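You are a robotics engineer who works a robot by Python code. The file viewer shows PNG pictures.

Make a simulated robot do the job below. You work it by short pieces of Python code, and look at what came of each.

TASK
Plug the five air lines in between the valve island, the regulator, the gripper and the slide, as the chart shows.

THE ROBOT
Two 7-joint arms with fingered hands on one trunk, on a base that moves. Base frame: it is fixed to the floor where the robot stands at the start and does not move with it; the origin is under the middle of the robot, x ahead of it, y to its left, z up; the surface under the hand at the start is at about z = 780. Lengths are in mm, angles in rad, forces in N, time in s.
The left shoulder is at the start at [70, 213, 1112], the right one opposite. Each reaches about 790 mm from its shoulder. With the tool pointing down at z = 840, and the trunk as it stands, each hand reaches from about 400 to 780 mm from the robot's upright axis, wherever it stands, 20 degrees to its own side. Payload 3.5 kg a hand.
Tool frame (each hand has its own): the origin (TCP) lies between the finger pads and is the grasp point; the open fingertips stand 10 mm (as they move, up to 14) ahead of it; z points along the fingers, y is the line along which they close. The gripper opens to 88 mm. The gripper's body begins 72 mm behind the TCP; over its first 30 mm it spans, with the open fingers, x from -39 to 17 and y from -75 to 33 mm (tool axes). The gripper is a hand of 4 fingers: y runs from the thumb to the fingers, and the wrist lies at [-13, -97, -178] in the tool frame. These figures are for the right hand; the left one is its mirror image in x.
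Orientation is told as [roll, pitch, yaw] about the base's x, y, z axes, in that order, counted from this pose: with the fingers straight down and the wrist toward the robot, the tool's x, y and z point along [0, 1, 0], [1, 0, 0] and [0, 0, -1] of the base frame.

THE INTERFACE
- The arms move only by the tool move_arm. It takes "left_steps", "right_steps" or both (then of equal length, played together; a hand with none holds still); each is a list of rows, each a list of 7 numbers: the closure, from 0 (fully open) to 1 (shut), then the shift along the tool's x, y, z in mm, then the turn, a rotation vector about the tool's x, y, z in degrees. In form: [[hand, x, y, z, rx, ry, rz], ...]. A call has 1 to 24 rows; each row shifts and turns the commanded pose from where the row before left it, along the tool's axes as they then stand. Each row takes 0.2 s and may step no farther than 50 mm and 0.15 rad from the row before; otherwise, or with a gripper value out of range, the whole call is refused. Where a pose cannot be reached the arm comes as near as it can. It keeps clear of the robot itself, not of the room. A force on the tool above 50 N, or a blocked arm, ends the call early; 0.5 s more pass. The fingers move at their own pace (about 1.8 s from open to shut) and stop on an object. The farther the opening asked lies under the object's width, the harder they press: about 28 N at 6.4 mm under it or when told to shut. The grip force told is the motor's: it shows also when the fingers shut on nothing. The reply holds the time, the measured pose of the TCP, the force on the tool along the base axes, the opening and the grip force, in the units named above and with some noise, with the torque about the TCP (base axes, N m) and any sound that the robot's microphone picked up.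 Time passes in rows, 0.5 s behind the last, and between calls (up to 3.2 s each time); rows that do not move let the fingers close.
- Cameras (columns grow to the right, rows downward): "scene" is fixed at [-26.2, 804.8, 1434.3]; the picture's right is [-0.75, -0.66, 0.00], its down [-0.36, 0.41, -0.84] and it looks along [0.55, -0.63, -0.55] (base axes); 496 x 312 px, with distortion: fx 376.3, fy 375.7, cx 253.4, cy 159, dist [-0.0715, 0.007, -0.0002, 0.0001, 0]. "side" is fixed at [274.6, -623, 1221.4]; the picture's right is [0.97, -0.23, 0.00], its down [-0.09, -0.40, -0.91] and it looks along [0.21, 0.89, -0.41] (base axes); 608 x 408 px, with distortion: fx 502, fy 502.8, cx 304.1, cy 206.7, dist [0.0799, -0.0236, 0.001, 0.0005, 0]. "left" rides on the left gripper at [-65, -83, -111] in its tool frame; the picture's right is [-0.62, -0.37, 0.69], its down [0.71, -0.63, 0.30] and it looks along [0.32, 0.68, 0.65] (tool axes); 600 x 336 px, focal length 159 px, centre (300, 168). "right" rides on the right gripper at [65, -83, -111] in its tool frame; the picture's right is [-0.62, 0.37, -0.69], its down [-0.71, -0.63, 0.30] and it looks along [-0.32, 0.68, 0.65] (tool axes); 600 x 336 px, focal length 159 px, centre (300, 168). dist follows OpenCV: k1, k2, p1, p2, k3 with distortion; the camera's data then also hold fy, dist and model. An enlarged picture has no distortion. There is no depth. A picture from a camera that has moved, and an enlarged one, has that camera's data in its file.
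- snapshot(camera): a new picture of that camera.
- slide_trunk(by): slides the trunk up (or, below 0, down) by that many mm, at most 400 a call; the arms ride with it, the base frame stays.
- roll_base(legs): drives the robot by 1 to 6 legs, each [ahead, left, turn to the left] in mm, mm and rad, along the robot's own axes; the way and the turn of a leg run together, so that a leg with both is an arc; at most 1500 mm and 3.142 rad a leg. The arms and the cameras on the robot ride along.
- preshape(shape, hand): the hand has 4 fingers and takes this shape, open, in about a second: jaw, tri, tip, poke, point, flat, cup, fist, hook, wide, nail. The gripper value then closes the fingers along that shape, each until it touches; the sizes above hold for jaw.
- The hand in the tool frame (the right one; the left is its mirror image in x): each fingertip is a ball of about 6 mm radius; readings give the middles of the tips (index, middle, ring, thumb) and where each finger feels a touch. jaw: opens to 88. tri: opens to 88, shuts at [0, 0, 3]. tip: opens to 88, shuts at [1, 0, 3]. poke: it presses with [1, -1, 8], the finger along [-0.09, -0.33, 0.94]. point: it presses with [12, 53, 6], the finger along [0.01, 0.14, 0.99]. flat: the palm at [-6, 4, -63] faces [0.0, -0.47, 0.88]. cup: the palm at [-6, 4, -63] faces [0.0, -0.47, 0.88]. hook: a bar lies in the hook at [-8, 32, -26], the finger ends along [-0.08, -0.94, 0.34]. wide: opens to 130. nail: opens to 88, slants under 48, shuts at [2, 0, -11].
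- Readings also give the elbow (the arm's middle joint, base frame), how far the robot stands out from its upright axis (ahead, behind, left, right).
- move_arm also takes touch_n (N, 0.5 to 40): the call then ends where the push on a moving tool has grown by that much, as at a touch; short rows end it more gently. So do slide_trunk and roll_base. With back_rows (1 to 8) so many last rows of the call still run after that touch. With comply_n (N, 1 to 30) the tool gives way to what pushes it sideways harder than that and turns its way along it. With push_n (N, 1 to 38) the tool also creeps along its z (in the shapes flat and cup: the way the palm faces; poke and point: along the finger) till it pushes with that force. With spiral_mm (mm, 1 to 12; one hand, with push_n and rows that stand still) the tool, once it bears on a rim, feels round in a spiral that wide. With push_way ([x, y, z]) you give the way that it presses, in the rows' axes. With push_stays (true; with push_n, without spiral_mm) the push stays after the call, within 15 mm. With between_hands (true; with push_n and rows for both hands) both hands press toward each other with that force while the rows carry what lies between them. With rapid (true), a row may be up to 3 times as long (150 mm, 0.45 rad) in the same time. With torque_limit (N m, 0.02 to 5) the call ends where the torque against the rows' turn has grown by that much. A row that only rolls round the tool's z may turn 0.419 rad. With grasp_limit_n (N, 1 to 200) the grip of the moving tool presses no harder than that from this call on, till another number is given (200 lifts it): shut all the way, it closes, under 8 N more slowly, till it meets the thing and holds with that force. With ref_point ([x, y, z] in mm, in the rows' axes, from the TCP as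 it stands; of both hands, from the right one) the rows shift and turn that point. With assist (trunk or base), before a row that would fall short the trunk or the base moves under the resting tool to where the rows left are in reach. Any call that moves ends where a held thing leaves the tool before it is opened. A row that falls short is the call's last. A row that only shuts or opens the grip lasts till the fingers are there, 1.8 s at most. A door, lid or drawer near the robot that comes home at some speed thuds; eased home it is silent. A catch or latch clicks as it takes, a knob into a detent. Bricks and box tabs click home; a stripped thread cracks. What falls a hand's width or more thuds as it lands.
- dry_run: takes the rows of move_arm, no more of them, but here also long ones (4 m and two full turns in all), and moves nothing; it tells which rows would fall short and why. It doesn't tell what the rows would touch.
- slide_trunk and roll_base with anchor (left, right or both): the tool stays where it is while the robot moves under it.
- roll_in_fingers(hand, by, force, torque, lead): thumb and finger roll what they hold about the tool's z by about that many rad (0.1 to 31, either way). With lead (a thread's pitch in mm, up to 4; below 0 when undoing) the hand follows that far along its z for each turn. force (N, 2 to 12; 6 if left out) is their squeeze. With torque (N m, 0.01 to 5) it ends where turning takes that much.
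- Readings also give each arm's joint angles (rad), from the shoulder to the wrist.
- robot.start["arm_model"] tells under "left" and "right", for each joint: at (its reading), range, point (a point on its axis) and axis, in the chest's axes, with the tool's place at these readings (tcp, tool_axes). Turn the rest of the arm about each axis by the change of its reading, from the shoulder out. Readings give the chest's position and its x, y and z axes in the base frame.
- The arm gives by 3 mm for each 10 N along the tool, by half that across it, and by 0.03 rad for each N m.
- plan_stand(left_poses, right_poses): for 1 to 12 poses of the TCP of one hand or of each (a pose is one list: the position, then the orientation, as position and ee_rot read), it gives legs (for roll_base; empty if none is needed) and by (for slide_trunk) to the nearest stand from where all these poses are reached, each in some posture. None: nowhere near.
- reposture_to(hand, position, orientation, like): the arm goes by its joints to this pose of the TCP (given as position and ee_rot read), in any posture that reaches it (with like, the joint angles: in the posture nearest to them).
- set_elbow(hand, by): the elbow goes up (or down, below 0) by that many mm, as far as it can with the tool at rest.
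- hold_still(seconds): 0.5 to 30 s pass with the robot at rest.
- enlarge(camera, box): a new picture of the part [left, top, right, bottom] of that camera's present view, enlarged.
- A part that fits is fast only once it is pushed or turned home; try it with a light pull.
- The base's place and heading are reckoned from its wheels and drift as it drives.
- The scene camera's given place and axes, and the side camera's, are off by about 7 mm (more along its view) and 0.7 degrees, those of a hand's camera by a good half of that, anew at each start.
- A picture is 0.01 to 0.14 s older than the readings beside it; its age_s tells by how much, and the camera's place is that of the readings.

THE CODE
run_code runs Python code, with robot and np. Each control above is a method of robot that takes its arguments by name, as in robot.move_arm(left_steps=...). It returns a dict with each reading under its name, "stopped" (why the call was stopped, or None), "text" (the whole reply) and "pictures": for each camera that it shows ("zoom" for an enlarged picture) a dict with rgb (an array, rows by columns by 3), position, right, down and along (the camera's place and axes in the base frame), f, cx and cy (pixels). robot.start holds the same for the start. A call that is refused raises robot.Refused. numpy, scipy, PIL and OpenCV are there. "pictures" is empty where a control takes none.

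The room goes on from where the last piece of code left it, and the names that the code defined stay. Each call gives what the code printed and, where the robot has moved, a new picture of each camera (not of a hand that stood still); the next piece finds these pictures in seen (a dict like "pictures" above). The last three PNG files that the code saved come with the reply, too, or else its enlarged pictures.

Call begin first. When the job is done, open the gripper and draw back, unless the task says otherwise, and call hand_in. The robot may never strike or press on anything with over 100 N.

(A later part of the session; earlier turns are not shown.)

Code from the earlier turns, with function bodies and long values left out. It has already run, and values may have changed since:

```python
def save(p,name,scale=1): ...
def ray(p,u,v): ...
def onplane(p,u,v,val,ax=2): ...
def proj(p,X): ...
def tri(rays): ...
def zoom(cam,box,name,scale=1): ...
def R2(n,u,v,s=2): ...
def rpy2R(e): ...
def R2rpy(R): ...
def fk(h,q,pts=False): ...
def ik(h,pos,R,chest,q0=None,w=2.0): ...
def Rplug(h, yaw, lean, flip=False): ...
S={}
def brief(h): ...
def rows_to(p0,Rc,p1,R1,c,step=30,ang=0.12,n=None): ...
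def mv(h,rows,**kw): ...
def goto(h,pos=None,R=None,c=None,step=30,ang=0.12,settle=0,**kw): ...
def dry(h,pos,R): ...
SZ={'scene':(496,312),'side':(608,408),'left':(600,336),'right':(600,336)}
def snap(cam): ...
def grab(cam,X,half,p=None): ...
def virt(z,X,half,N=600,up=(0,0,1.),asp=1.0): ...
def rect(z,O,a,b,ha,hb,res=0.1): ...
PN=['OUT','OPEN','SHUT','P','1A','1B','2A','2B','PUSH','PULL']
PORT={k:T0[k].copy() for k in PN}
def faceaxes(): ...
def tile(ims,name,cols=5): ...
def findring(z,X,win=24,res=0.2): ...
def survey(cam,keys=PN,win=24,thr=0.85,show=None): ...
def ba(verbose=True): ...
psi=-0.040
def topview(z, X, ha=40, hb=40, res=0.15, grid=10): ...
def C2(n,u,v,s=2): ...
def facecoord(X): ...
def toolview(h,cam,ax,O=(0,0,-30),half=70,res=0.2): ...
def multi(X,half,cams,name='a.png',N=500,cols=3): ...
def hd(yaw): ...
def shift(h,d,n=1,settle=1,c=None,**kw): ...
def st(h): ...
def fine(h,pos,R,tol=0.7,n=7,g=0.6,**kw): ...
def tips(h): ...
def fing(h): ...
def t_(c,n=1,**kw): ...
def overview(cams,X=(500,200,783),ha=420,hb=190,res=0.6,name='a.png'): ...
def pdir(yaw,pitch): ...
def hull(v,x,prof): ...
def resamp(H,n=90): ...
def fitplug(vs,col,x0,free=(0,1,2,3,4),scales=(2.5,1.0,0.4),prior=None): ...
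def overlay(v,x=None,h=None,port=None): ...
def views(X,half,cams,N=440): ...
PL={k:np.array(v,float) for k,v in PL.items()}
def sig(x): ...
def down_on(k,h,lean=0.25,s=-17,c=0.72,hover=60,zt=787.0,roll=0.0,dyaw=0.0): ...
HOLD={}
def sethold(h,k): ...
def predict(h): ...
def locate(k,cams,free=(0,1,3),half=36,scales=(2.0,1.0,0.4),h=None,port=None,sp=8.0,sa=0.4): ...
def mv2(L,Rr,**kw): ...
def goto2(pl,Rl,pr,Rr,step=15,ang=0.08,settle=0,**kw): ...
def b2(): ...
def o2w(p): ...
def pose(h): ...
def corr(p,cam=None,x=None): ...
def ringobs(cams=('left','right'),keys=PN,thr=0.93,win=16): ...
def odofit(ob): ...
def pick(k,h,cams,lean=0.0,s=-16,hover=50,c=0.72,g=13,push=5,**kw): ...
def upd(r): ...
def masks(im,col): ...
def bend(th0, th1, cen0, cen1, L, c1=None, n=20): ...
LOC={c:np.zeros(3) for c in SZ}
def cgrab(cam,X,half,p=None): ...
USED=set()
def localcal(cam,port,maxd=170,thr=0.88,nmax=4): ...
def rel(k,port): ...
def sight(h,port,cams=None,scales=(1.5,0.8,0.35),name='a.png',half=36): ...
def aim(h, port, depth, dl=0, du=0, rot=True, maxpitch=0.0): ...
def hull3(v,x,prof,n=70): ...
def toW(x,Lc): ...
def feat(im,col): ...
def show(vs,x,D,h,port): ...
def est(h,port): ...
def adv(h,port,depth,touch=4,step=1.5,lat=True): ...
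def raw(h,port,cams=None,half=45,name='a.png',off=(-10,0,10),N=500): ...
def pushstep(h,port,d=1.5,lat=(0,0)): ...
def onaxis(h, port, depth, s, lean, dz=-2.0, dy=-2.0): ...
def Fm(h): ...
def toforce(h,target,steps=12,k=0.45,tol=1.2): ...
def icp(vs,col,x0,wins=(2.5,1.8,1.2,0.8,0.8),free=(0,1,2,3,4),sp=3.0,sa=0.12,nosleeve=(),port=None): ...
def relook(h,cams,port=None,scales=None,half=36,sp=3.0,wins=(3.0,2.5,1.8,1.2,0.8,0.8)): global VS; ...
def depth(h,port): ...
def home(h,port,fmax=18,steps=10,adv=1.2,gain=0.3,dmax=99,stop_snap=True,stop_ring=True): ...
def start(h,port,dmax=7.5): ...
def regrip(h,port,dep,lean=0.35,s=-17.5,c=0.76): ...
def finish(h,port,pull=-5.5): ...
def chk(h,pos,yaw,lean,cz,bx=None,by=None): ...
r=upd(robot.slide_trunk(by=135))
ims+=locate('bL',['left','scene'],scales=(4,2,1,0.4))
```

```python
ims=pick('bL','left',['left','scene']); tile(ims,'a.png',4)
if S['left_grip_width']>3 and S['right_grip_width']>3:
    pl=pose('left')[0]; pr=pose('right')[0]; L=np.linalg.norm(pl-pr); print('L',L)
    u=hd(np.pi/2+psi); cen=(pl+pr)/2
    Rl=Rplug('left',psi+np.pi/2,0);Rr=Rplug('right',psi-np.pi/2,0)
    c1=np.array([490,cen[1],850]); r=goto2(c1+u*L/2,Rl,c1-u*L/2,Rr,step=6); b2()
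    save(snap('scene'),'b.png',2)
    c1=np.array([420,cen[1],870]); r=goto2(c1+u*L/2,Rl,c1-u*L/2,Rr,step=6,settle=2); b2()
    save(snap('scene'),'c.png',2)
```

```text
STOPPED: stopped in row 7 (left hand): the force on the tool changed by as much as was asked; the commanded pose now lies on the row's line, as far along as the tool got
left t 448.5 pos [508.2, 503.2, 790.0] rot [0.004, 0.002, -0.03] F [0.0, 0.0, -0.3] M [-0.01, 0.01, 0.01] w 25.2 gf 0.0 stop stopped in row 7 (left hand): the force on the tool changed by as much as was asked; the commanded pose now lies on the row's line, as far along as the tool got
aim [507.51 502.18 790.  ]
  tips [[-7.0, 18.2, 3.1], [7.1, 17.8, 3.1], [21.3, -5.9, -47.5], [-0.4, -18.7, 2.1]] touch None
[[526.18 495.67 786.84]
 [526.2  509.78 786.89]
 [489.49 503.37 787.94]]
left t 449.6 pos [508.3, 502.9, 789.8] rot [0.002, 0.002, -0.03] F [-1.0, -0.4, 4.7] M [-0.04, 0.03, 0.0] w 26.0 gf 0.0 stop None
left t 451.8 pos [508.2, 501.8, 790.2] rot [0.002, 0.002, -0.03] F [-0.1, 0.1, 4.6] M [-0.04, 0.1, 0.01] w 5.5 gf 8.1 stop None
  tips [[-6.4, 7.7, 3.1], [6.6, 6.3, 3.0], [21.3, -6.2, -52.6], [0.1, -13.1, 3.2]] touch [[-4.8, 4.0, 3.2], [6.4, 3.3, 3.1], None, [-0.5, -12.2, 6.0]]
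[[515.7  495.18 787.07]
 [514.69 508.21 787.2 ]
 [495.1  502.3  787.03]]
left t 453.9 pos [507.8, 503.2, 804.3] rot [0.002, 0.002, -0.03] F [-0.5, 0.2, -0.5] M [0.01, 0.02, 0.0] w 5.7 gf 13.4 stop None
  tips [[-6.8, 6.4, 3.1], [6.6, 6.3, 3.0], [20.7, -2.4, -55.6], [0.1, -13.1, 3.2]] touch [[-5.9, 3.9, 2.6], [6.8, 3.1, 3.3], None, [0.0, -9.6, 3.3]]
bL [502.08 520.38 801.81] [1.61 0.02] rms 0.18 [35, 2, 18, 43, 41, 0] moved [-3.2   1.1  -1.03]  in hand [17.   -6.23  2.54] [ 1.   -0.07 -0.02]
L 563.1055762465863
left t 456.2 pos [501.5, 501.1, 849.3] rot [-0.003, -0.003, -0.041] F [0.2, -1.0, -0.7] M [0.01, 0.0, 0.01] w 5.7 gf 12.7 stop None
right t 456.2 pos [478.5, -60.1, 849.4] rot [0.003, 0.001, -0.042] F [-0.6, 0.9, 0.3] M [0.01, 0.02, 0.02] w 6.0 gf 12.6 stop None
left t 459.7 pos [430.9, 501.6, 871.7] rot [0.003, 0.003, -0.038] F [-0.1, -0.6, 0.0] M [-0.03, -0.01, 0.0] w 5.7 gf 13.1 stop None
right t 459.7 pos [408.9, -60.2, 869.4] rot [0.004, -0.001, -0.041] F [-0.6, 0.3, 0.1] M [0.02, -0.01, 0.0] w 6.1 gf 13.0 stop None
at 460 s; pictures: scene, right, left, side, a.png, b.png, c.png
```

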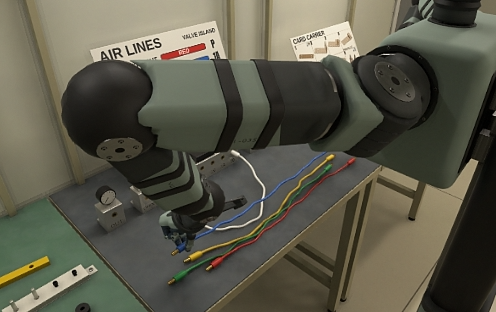

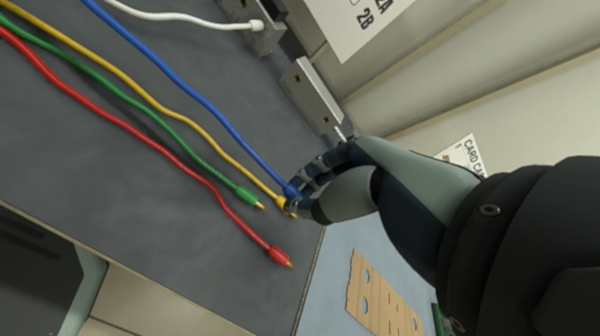

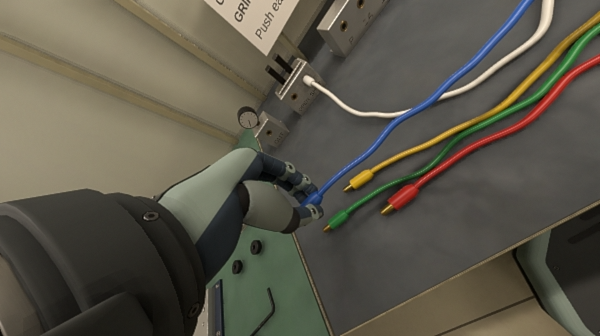

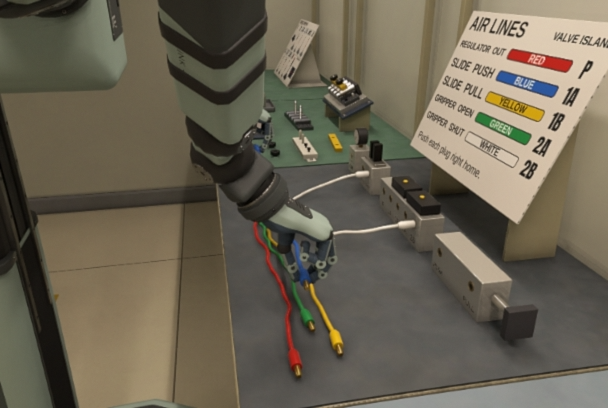

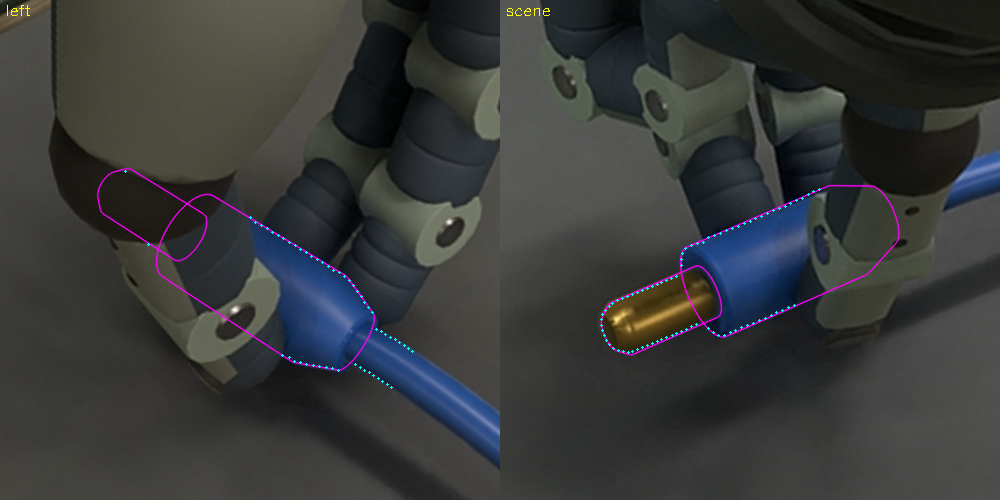

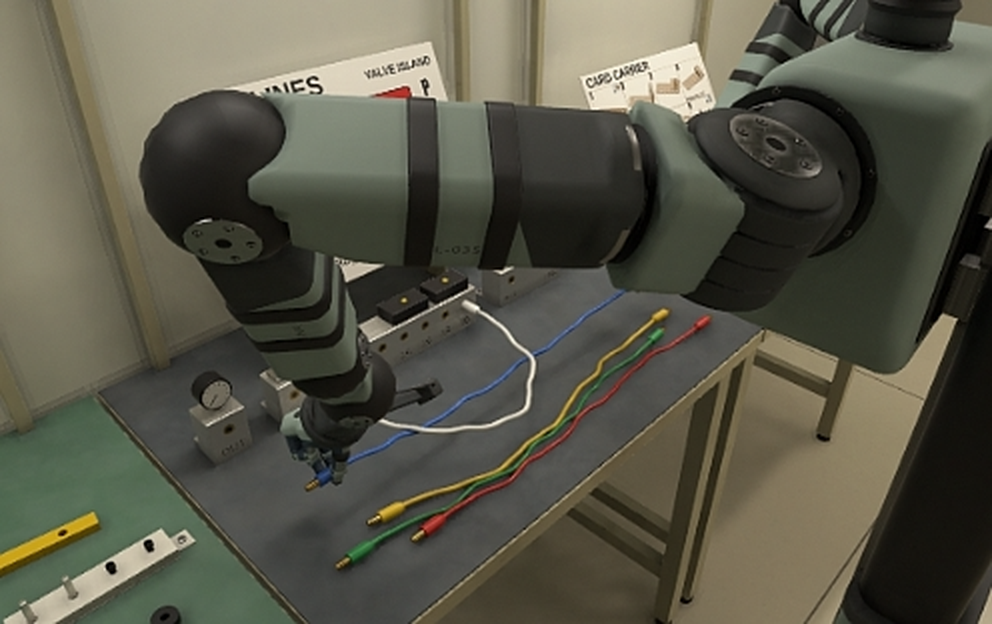

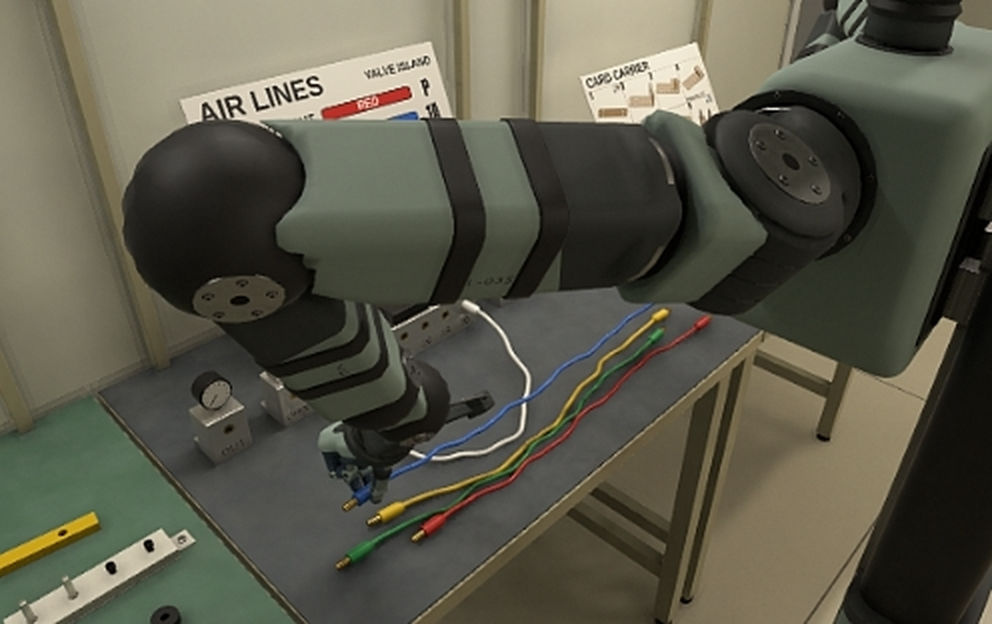

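```python
def carry(pL,pR,L,zt=965,trunk=-85,front=44):
    n,a,b=faceaxes(); u=hd(np.pi/2+psi)
    pl=pose('left')[0]; pr=pose('right')[0]; cen=(pl+pr)/2
    Rl=Rplug('left',psi+np.pi/2,0);Rr=Rplug('right',psi-np.pi/2,0)
    tgt=(PORT[pL]+PORT[pR])/2-front*n; tgt[2]=zt; c=np.linalg.norm(PORT[pL]-PORT[pR])+5
    c1=np.array([cen[0]+15,cen[1],max(cen[2],880)]); r=goto2(c1+u*L/2,Rl,c1-u*L/2,Rr,step=8)
    if r['stopped']: return
    c1=np.array([520,(cen[1]+tgt[1])/2,930]); r=goto2(c1+u*L/2,Rl,c1-u*L/2,Rr,step=10)
    if r['stopped']: return
    r=bend(0,np.pi/2,c1,tgt,L,c1=c,n=23); b2()
    if r['stopped']: return
    save(snap('side'),'c.png',2)
    r=upd(robot.slide_trunk(by=trunk)); print(r['stopped'],S['chest position'])
    if r['stopped']: return
    r=goto2(PORT[pL]-front*n-2.5*a+[0,0,3],Rplug('left',psi,0),PORT[pR]-front*n+2.5*a*-1*-1*-1+[0,0,3],Rplug('right',psi+0.05,0),step=5,settle=1,touch_n=6); b2()
def carry(pL,pR,L,zt=965,trunk=-85,front=44):
    n,a,b=faceaxes(); u=hd(np.pi/2+psi)
    pl=pose('left')[0]; pr=pose('right')[0]; cen=(pl+pr)/2
    Rl=Rplug('left',psi+np.pi/2,0);Rr=Rplug('right',psi-np.pi/2,0)
    tgt=(PORT[pL]+PORT[pR])/2-front*n; tgt[2]=zt; c=np.linalg.norm(PORT[pL]-PORT[pR])-6
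    c1=np.array([cen[0]+15,cen[1],max(cen[2],880)]); r=goto2(c1+u*L/2,Rl,c1-u*L/2,Rr,step=8)
    if r['stopped']: return
    c1=np.array([520,(cen[1]+tgt[1])/2,930]); r=goto2(c1+u*L/2,Rl,c1-u*L/2,Rr,step=10)
    if r['stopped']: return
    r=bend(0,np.pi/2,c1,tgt,L,c1=c,n=23); b2()
    if r['stopped']: return
    save(snap('side'),'c.png',2)
    r=upd(robot.slide_trunk(by=trunk)); print(r['stopped'],S['chest position'])
    if r['stopped']: return
    r=goto2(PORT[pL]-front*n-3*u+[0,0,3],Rplug('left',psi,0),PORT[pR]-front*n+3*u+[0,0,3],Rplug('right',psi+0.05,0),step=5,settle=1,touch_n=6); b2()
carry('1A','PUSH',L)
e=sight('right','PUSH',name='a.png'); e=sight('left','1A',name='b.png')
```

```text
left t 470.0 pos [611.1, 249.4, 964.3] rot [-0.003, 0.0, -1.61] F [-0.1, 1.1, 0.0] M [0.03, -0.04, -0.02] w 5.2 gf 12.8 stop None
right t 470.0 pos [603.1, 28.6, 962.6] rot [-0.004, 0.0, 1.532] F [0.0, -0.2, 0.1] M [0.02, 0.03, -0.01] w 4.9 gf 12.6 stop None
None [69.7, 195.6, 1160.0]
left t 475.1 pos [616.2, 245.1, 830.3] rot [-0.003, 0.001, -1.613] F [-0.1, 0.5, -1.1] M [0.05, -0.01, -0.01] w 4.7 gf 13.6 stop None
right t 475.1 pos [603.0, 28.9, 828.1] rot [0.005, -0.002, 1.574] F [-0.7, -0.8, -0.2] M [0.0, -0.03, 0.02] w 5.2 gf 12.6 stop None
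  loc right [0. 0. 0.] []
  loc side [-0.    0.01  0.01] [('PUSH', 0.92, [0.0, -0.0, 0.0]), ('PULL', 0.94, [-0.1, 0.1, 0.1])]
  loc left [0. 0. 0.] []
bR [618.12  27.55 825.48] [ 0.03 -0.01] rms 0.29 [38, 0, 17, 37, 36, 9, 40, 20] moved [-1.84  3.57 -0.68]  in hand [-15.13  -1.41   2.54] [-1.    0.03  0.  ]
  bR tip vs PUSH: depth -14.1 left 3.1 up -0.3  yaw 0.069 pitch -0.006
  loc left [-0.15  0.26 -0.22] [('P', 0.96, [-0.1, 0.3, -0.2])]
  loc scene [-0.  0. -0.] [('P', 0.96, [-0.0, 0.0, 0.0]), ('1B', 0.97, [0.0, 0.0, -0.0])]
  loc right [ 0.34 -0.19 -0.16] [('1A', 0.89, [0.3, -0.2, -0.2])]
bL [633.52 249.17 826.63] [0.02 0.02] rms 0.24 [34, 6, 18, 38, 4, 12, 41, 18] moved [ 0.08 -1.44 -1.08]  in hand [17.15 -4.79  3.62] [ 1.   -0.06 -0.02]
  bL tip vs 1A: depth -7.8 left 0.2 up 1.6  yaw 0.057 pitch 0.017
at 475 s; pictures: scene, right, left, side, c.png, a.png, b.png
```

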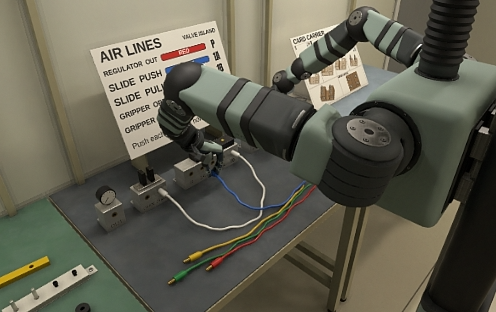

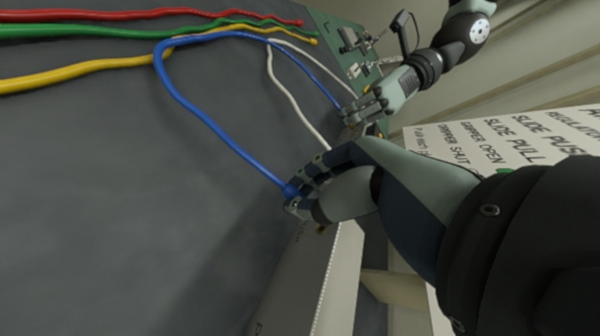

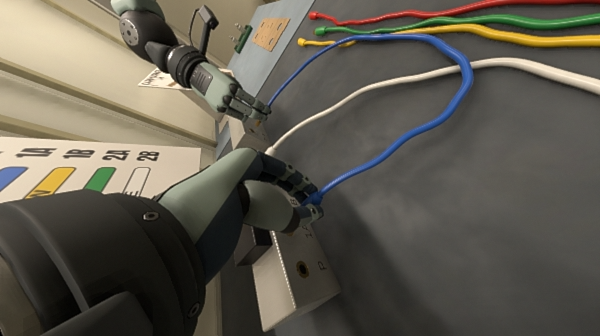

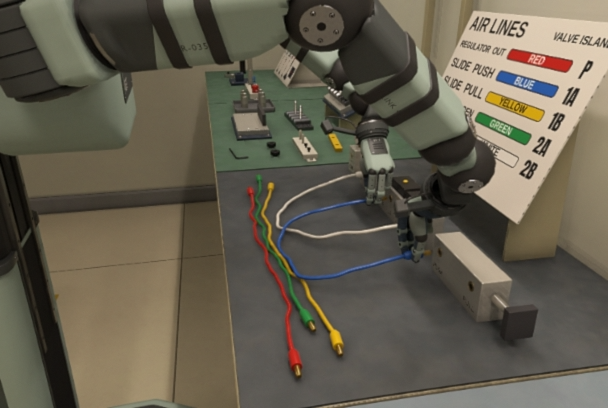

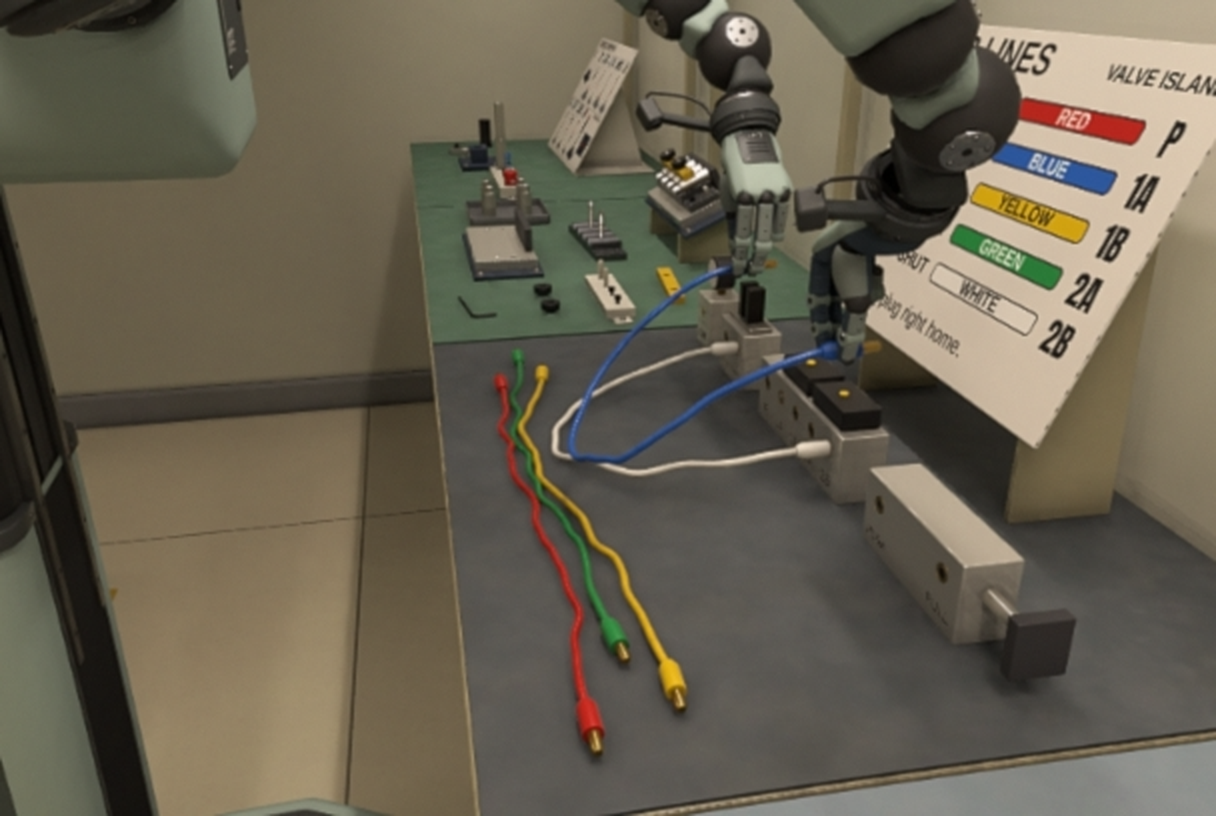

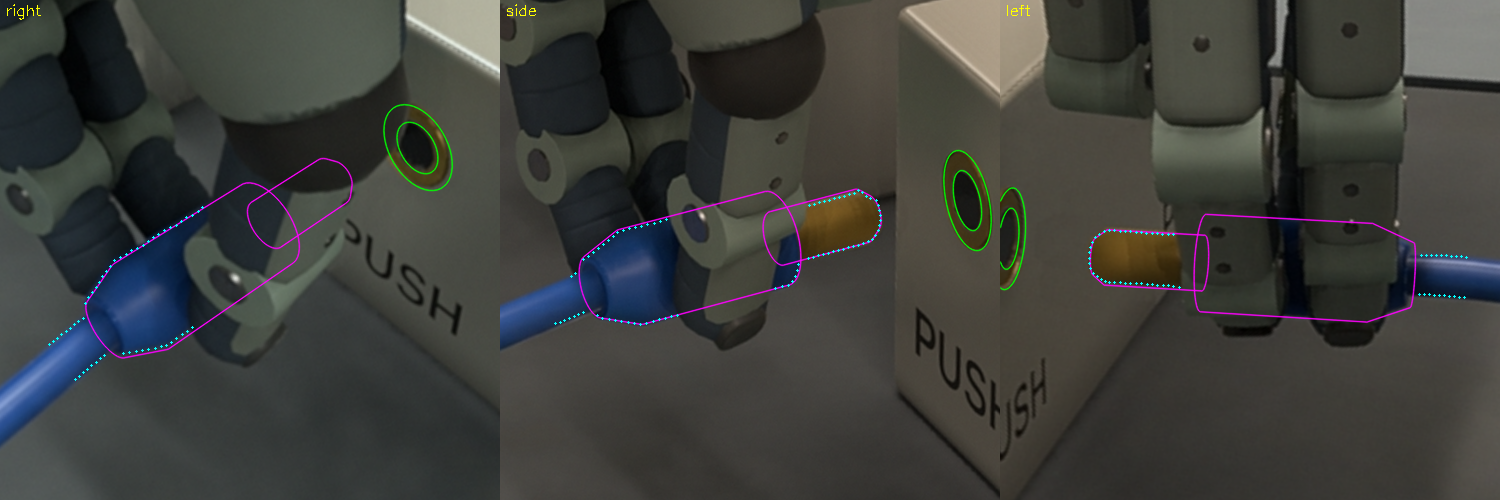

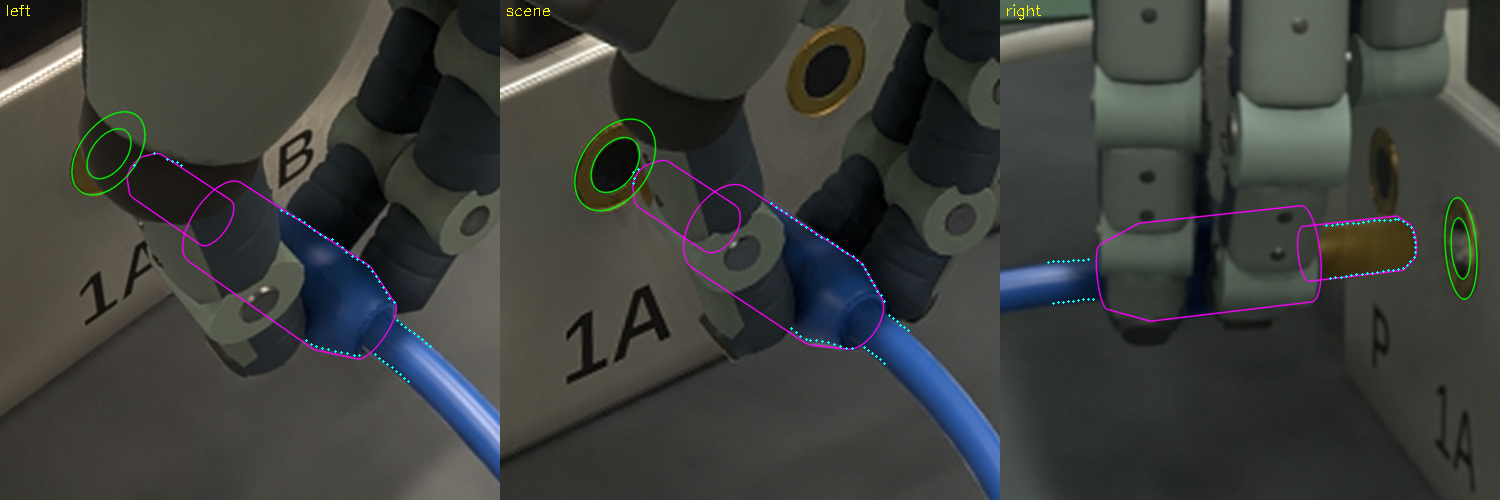

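```python
p,R=aim('left','1A',-5); goto('left',p,R,step=4,touch_n=3); fine('left',p,R,tol=0.6); brief('left')
e=sight('left','1A',name='a.png')
ok=start('left','1A',dmax=7.0)
e=sight('left','1A',name='b.png')
```

```text
left t 479.7 pos [620.3, 247.6, 829.0] rot [-0.002, 0.004, -1.671] F [-0.1, 0.5, 0.9] M [0.01, 0.0, 0.02] w 4.7 gf 12.7 stop None
  loc left [0.39 0.43 0.15] [('P', 0.97, [0.4, 0.4, 0.2])]
  loc scene [-0.  0. -0.] [('P', 0.96, [-0.0, 0.0, 0.0]), ('1B', 0.96, [0.0, 0.0, -0.0])]
  loc right [ 0.39 -0.23 -0.22] [('1A', 0.88, [0.4, -0.2, -0.2])]
bL [636.9  249.89 825.48] [-0.02  0.02] rms 0.23 [33, 7, 18, 41, 0, 11, 43, 17] moved [-0.93 -0.78  0.11]  in hand [16.3  -3.92  3.51] [ 1.   -0.08 -0.02]
  bL tip vs 1A: depth -4.4 left 0.5 up 0.4  yaw 0.021 pitch 0.018
  bL tip vs 1A: depth -3.3 left 0.5 up 0.0  yaw 0.021 pitch 0.018
left t 484.9 pos [627.4, 247.6, 829.7] rot [-0.004, 0.004, -1.671] F [-2.6, 0.5, -0.7] M [-0.01, 0.02, 0.04] w 4.9 gf 12.8 stop None
  bL tip vs 1A: depth 2.7 left 0.7 up 1.1  yaw 0.021 pitch 0.016
d 1.2 lat [ 0.18 -0.28] -> F [ 3.6  0.6 -0.4] pos [630.1, 246.1, 829.0] depth 5.5 gf 12.9 w 4.9 ring None
d 1.2 lat [ 0. -0.] -> F [ 4.4  0.5 -0.8] pos [629.7, 245.9, 828.3] depth 5.1 gf 13.0 w 5.0 ring None
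d 1.2 lat [ 0.16 -0.22] -> F [ 3.7 -0.3 -0.2] pos [633.0, 245.4, 828.7] depth 8.4 gf 13.4 w 5.0 ring [30.5, 14.5, -35.5]
  loc left [-0.3  -0.04 -0.2 ] [('P', 0.96, [-0.3, -0.0, -0.2])]
  loc scene [-0.  0. -0.] [('P', 0.96, [-0.0, 0.0, 0.0]), ('2A', 0.97, [0.0, 0.0, -0.0])]
  loc right [0. 0. 0.] []
bL [649.95 249.56 824.89] [-0. -0.] rms 0.18 [32, 0, 18, 41, 0, 11, 10, 18] moved [ 0.36  1.9  -0.2 ]  in hand [16.46 -5.85  3.71] [ 0.99 -0.1  -0.  ]
  bL tip vs 1A: depth 8.7 left 0.9 up -0.5  yaw 0.040 pitch -0.002
at 488 s; pictures: scene, left, side, a.png, b.png
```

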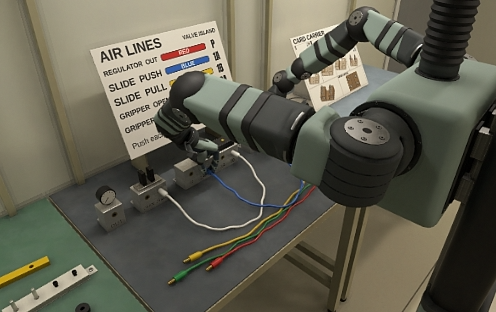

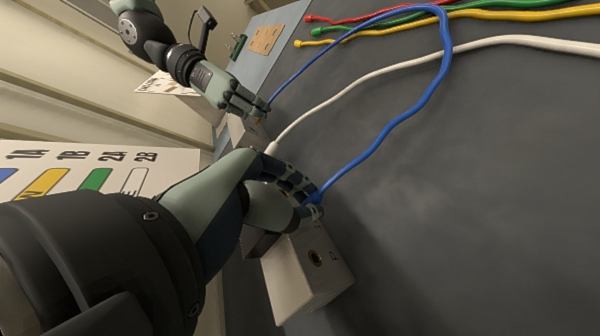

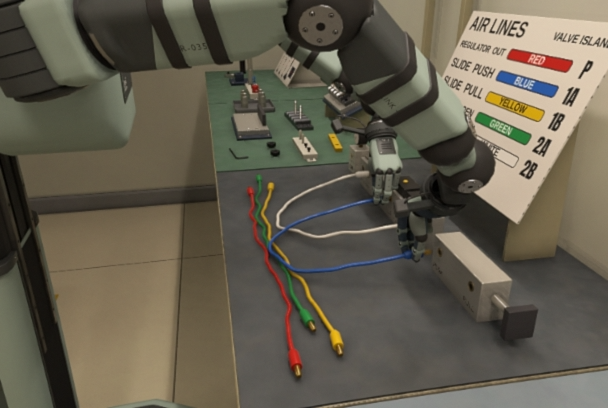

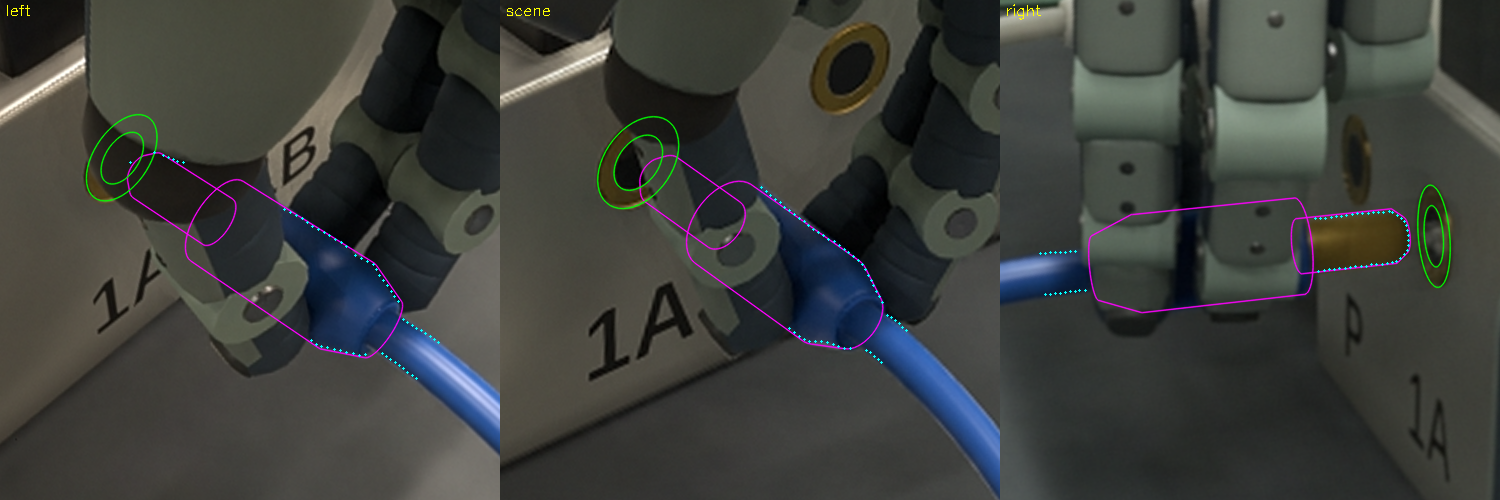

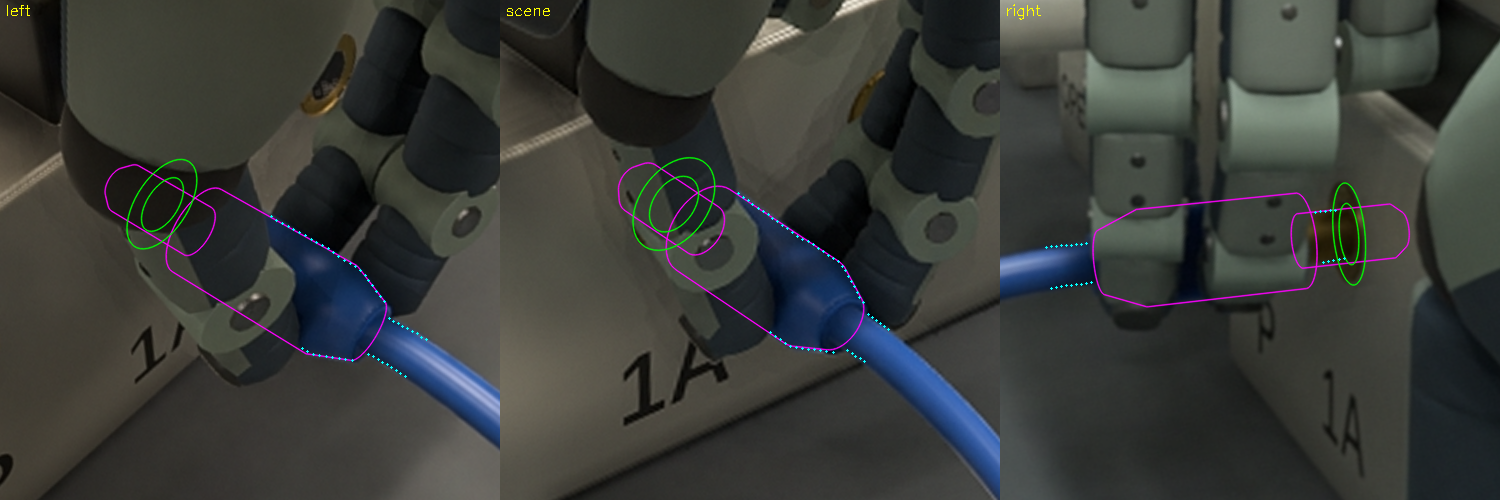

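```python
def regrip(h,port,dep,lean=0.35,s=-17.5,c=0.77):
    k,o,d=HOLD[h]
    toforce(h,0.5,steps=5)
    off=float(np.clip(o[1]+1.0,-3,0))   # centre the opening hand on the plug
    mv(h,[[c,0,0,0,0,0,0]]*2+[[c,0,off/2,0,0,0,0]]*2+[[c,0,0,0,0,0,0]]*2); brief(h); fing(h)
    p,R=onaxis(h,port,dep,s,lean,dz=-1.5,dy=-0.5)
    goto(h,p,R,step=3,ang=0.05,touch_n=5); fine(h,p,R,n=4); brief(h); fing(h)
    mv(h,[[1,0,0,0,0,0,0]]*6,grasp_limit_n=8); mv(h,[[1,0,0,0,0,0,0]]*4,grasp_limit_n=15); brief(h); fing(h)
    PL[k]=np.r_[PORT[port]+(dep-16)*faceaxes()[0],psi,0]; sethold(h,k)
    shift(h,[0,0,1.0],settle=2)
regrip('left','1A',8.7)
sn=home('left','1A',fmax=18,steps=20); print('snap',sn)
V=raw('left','1A',name='b.png',cams=['left','scene','side'])
if sn:
    finish('left','1A'); V=raw('left','1A',cams=['left','scene','side'])
```

```text
force [ 1.3  0.6 -0.2] pos [631.5, 247.8, 827.6]
left t 492.6 pos [631.5, 249.1, 828.7] rot [-0.004, 0.003, -1.671] F [-0.7, -0.4, 0.3] M [-0.02, -0.02, 0.0] w 21.4 gf 0.0 stop None
  tips [[-6.3, 15.3, 3.1], [6.7, 16.2, 3.0], [21.0, -6.7, -47.3], [0.2, -17.1, 2.5]] touch [None, None, [32.0, 20.5, -33.1], None]
left t 497.0 pos [630.4, 248.4, 827.3] rot [0.352, -0.002, -1.608] F [0.3, 0.7, 0.4] M [-0.01, -0.04, -0.03] w 21.4 gf 0.1 stop None
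  tips [[-6.3, 15.3, 3.1], [6.7, 16.2, 3.0], [21.0, -6.7, -47.3], [0.2, -17.1, 2.5]] touch None
left t 499.8 pos [630.3, 249.6, 827.4] rot [0.352, -0.004, -1.608] F [-0.3, -0.4, -1.0] M [-0.03, 0.01, -0.04] w 7.3 gf 14.9 stop None
  tips [[-8.0, 8.6, 3.4], [7.7, 9.6, 2.7], [21.2, -4.0, -55.1], [-0.3, -10.6, 2.1]] touch [[-7.2, 5.2, 3.7], [7.8, 6.1, 3.4], None, [-0.7, -6.9, 2.1]]
d 1.2 lat [-0.34  0.15] -> F [ 3.  -0.9  0.1] pos [631.9, 250.0, 827.3] depth 10.3 gf 15.2 w 7.3 ring None
d 1.2 lat [-0.28  0.02] -> F [ 3.8 -0.4  0.2] pos [632.1, 248.7, 827.1] depth 10.5 gf 14.5 w 7.4 ring None
d 1.2 lat [-0.  0.] -> F [ 6.  -0.5  0.5] pos [632.5, 248.4, 828.2] depth 10.9 gf 14.8 w 7.4 ring None
d 1.2 lat [-0.  0.] -> F [ 7.4 -0.7  0.2] pos [633.0, 248.6, 828.3] depth 11.4 gf 14.8 w 7.3 ring None
d 1.2 lat [-0.  0.] -> F [ 7.5 -0.7  0.7] pos [632.8, 249.8, 826.7] depth 11.2 gf 14.5 w 7.3 ring None
d 1.2 lat [-0.2   0.21] -> F [ 8.7 -0.6  1.3] pos [633.2, 249.6, 826.6] depth 11.6 gf 15.4 w 7.5 ring None
d 1.2 lat [-0.17  0.38] -> F [9.2 0.4 0.6] pos [634.7, 248.7, 827.8] depth 13.1 gf 15.1 w 7.5 ring None
d 1.2 lat [0. 0.] -> F [10.6 -0.1  1.2] pos [634.9, 248.8, 827.6] depth 13.3 gf 15.0 w 7.5 ring None
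d 1.2 lat [-0.03  0.35] -> F [11.5  0.3  1.9] pos [636.5, 249.4, 827.7] depth 14.9 gf 15.1 w 7.5 ring None
d 1.2 lat [0.1  0.56] -> F [12.5 -0.1  0.9] pos [637.0, 248.3, 826.7] depth 15.4 gf 15.0 w 7.8 ring None
  >> heard: snap
d 1.2 lat [-0.03  0.26] -> F [10.6  0.3  0.6] pos [638.9, 247.6, 827.9] depth 17.4 gf 15.4 w 7.8 ring None
snap True
force [13.7  0.7  0.2] pos [640.2, 248.5, 829.1]
force [-5.3  0.3  0.1] pos [635.7, 248.6, 827.4]
force [5.7 0.2 1.9] pos [638.7, 248.3, 827.2]
force [-0.5 -1.2 -0.3] pos [637.3, 248.9, 828.4]
left t 527.3 pos [636.9, 249.2, 828.5] rot [0.353, -0.002, -1.609] F [-1.1, -0.1, -0.6] M [-0.03, 0.0, 0.0] w 22.4 gf 0.1 stop None
  tips [[-7.4, 16.1, 3.6], [7.4, 16.4, 2.7], [20.9, -6.4, -46.9], [-0.3, -18.1, 1.8]] touch None
left t 530.2 pos [613.4, 250.8, 882.7] rot [0.353, 0.0, -1.608] F [0.2, -0.3, -0.1] M [-0.01, -0.01, 0.0] w 22.4 gf 0.0 stop None
at 530 s; pictures: scene, left, side, b.png, a.png
```

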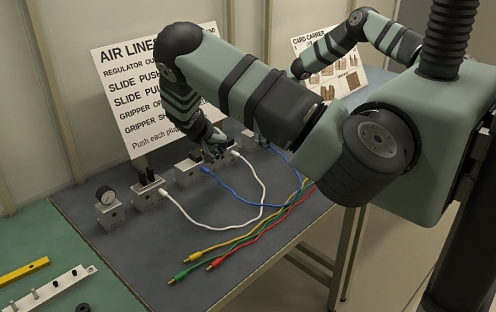

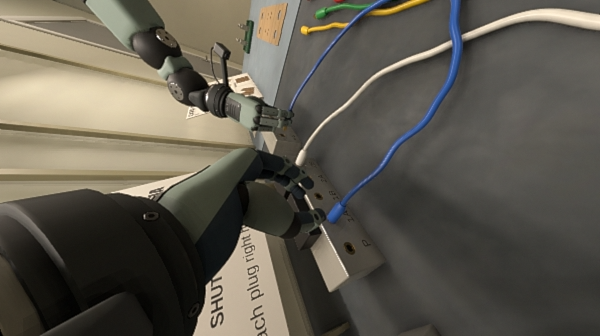

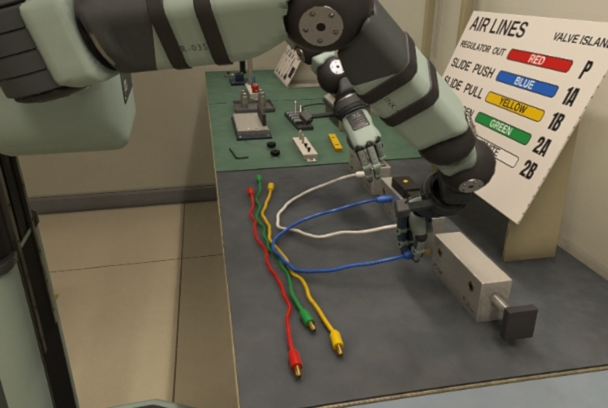

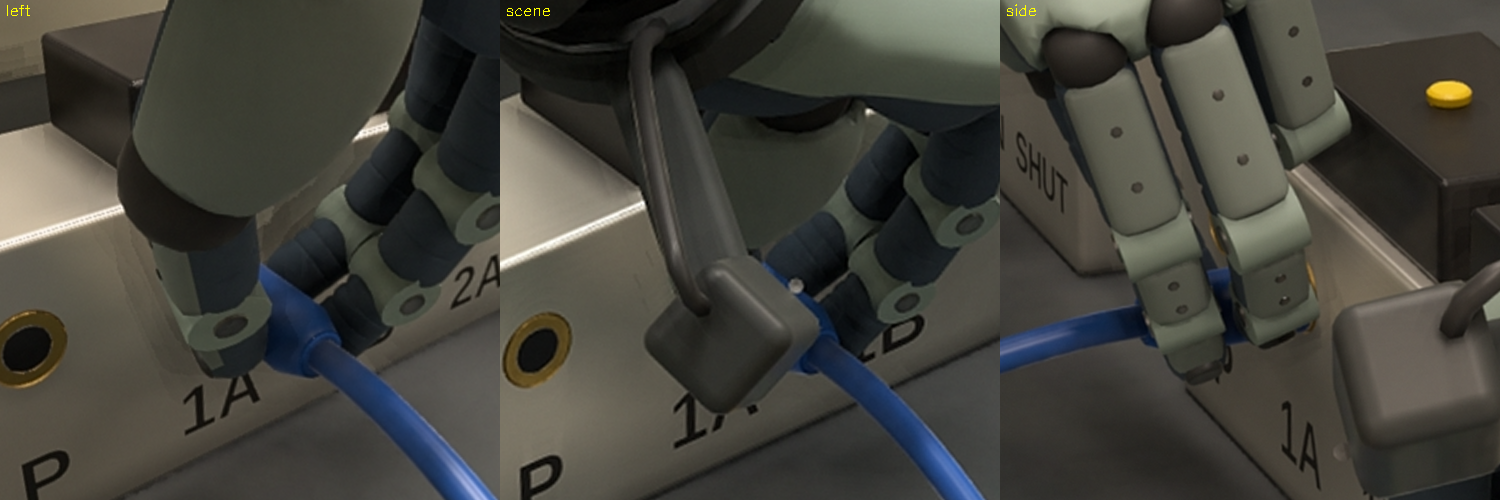

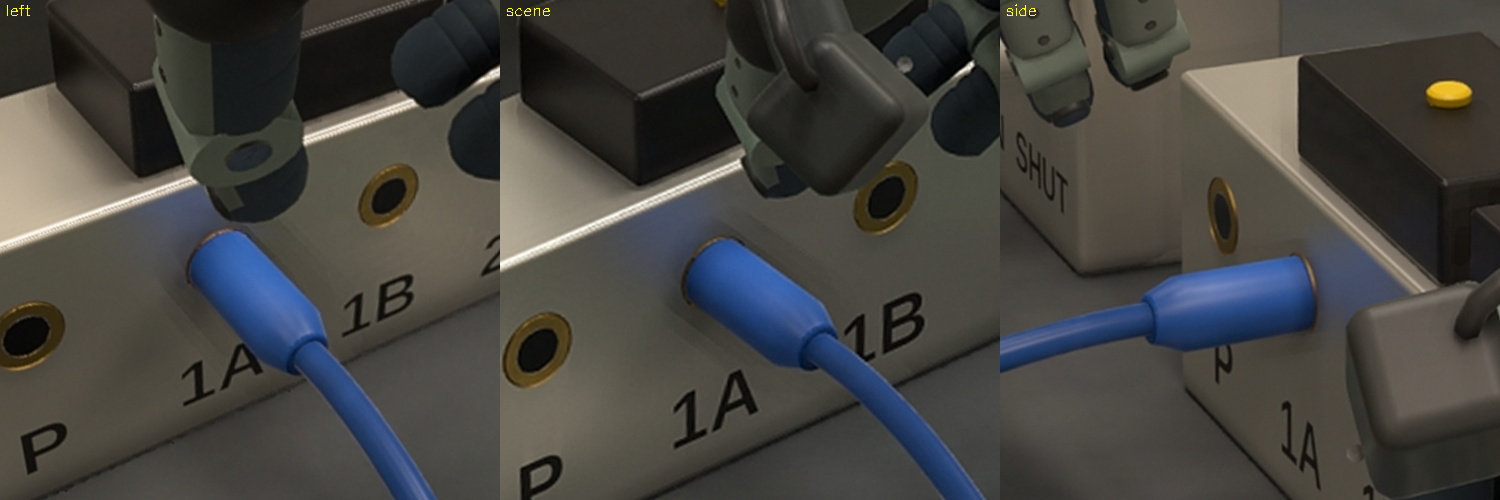

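```python
goto('left',[605,235,885],Rplug('left',0.0,0.0),step=15,settle=2)
def localcal(cam,port,maxd=170,thr=0.84,nmax=4):
    p=snap(cam); pc=corr(p,cam); W,H=SZ[cam]; E=[];Wt=[];info=[]
    for k in sorted([k for k in PN if k not in USED],key=lambda k:abs(PORT[k][1]-PORT[port][1])):
        dd=abs(PORT[k][1]-PORT[port][1])
        if dd>maxd or len(E)>=nmax: break
        d=PORT[k]-pc['position']
        if d@pc['along']<30 or d[0]/np.linalg.norm(d)<0.15: continue
        u,v=proj(pc,PORT[k])
        if not(4<u<W-4 and 4<v<H-4): continue
        z=grab(cam,PORT[k],15,pc); uv,s,im,Q=findring(z,PORT[k],17)
        if s<thr: continue
        o,dr=ray(corr(z),*uv); L=PORT[k]-o; e=L-(L@dr)*dr; E.append(e); Wt.append(1/(dd+40)**2); info.append((k,round(s,2),np.round(e,1).tolist()))
    LOC[cam]=np.average(E,0,Wt) if E else (np.zeros(3) if cam in('left','right') else LOC[cam])
    print('  loc',cam,LOC[cam],info)
e=sight('right','PUSH',name='c.png')
p,R=aim('right','PUSH',-5); goto('right',p,R,step=4,touch_n=3); fine('right',p,R,tol=0.6); brief('right')
e=sight('right','PUSH',name='a.png')
ok=start('right','PUSH',dmax=8.0)
e=sight('right','PUSH',name='b.png')
```

```text
loc right [0. 0. 0.] []
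  loc side [-0.    0.01  0.01] [('PUSH', 0.92, [0.0, -0.0, 0.0]), ('PULL', 0.93, [-0.1, 0.1, 0.1])]
  loc left [0. 0. 0.] []
bR [617.85  28.41 825.9 ] [0.04 0.02] rms 0.21 [39, 0, 17, 37, 35, 14, 30, 20] moved [-0.48 -0.1  -0.08]  in hand [-14.64  -1.5    2.62] [-1.    0.03 -0.03]
  bR tip vs PUSH: depth -14.5 left 4.2 up 0.5  yaw 0.084 pitch 0.021
right t 534.4 pos [612.4, 28.0, 828.4] rot [0.008, -0.003, 1.498] F [0.2, 0.3, 0.2] M [-0.01, -0.01, -0.01] w 5.9 gf 12.8 stop None
  loc right [0. 0. 0.] []
  loc side [-0.    0.01  0.01] [('PUSH', 0.91, [0.0, -0.0, 0.0]), ('PULL', 0.94, [-0.1, 0.1, 0.1])]
  loc left [0. 0. 0.] []
bR [625.7   25.84 825.35] [-0.06  0.02] rms 0.28 [35, 0, 17, 34, 39, 15, 13, 18] moved [-1.17  0.39 -0.3 ]  in hand [-13.45  -1.2    2.94] [-1.    0.01 -0.03]
  bR tip vs PUSH: depth -6.5 left 0.3 up -0.0  yaw -0.020 pitch 0.022
  bR tip vs PUSH: depth -3.4 left -0.3 up -0.8  yaw -0.020 pitch 0.022
right t 539.7 pos [622.0, 27.3, 829.0] rot [0.008, -0.003, 1.5] F [-1.4, 1.2, -0.8] M [0.01, 0.02, 0.0] w 5.2 gf 13.4 stop None
  bR tip vs PUSH: depth 3.2 left 0.0 up 0.6  yaw -0.018 pitch 0.022
d 1.2 lat [ 0.35 -0.17] -> F [ 3.1  1.2 -0.1] pos [622.9, 27.5, 828.7] depth 4.1 gf 13.7 w 5.9 ring None
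d 1.2 lat [ 0.37 -0.04] -> F [3.7 0.5 0. ] pos [623.4, 28.0, 828.7] depth 4.5 gf 13.5 w 5.9 ring None
d 1.2 lat [0. 0.] -> F [ 3.9  0.3 -0.3] pos [623.4, 27.9, 828.8] depth 4.5 gf 13.3 w 5.9 ring None
d 1.2 lat [ 0. -0.] -> F [ 4.8  0.8 -0.4] pos [623.8, 27.7, 828.1] depth 4.9 gf 13.1 w 5.8 ring None
d 1.2 lat [ 0.25 -0.12] -> F [ 3.   0.3 -0.7] pos [627.8, 27.4, 828.4] depth 8.9 gf 13.0 w 5.8 ring None
  loc right [-0.44  0.07 -0.24] [('2A', 0.89, [-0.4, 0.1, -0.2])]
  loc side [-0.03  0.09  0.11] [('PULL', 0.93, [-0.1, 0.1, 0.1]), ('2A', 0.89, [0.0, 0.1, 0.2])]
  loc left [0. 0. 0.] []
bR [641.53  23.5  827.06] [-0.11  0.04] rms 0.16 [37, 0, 18, 30, 6, 16, 0, 18] moved [ 0.44 -1.73  1.76]  in hand [-13.99  -2.88   1.16] [-1.   -0.03 -0.05]
  bR tip vs PUSH: depth 9.4 left -2.2 up 1.9  yaw -0.066 pitch 0.036
at 545 s; pictures: scene, right, left, side, c.png, a.png, b.png
```

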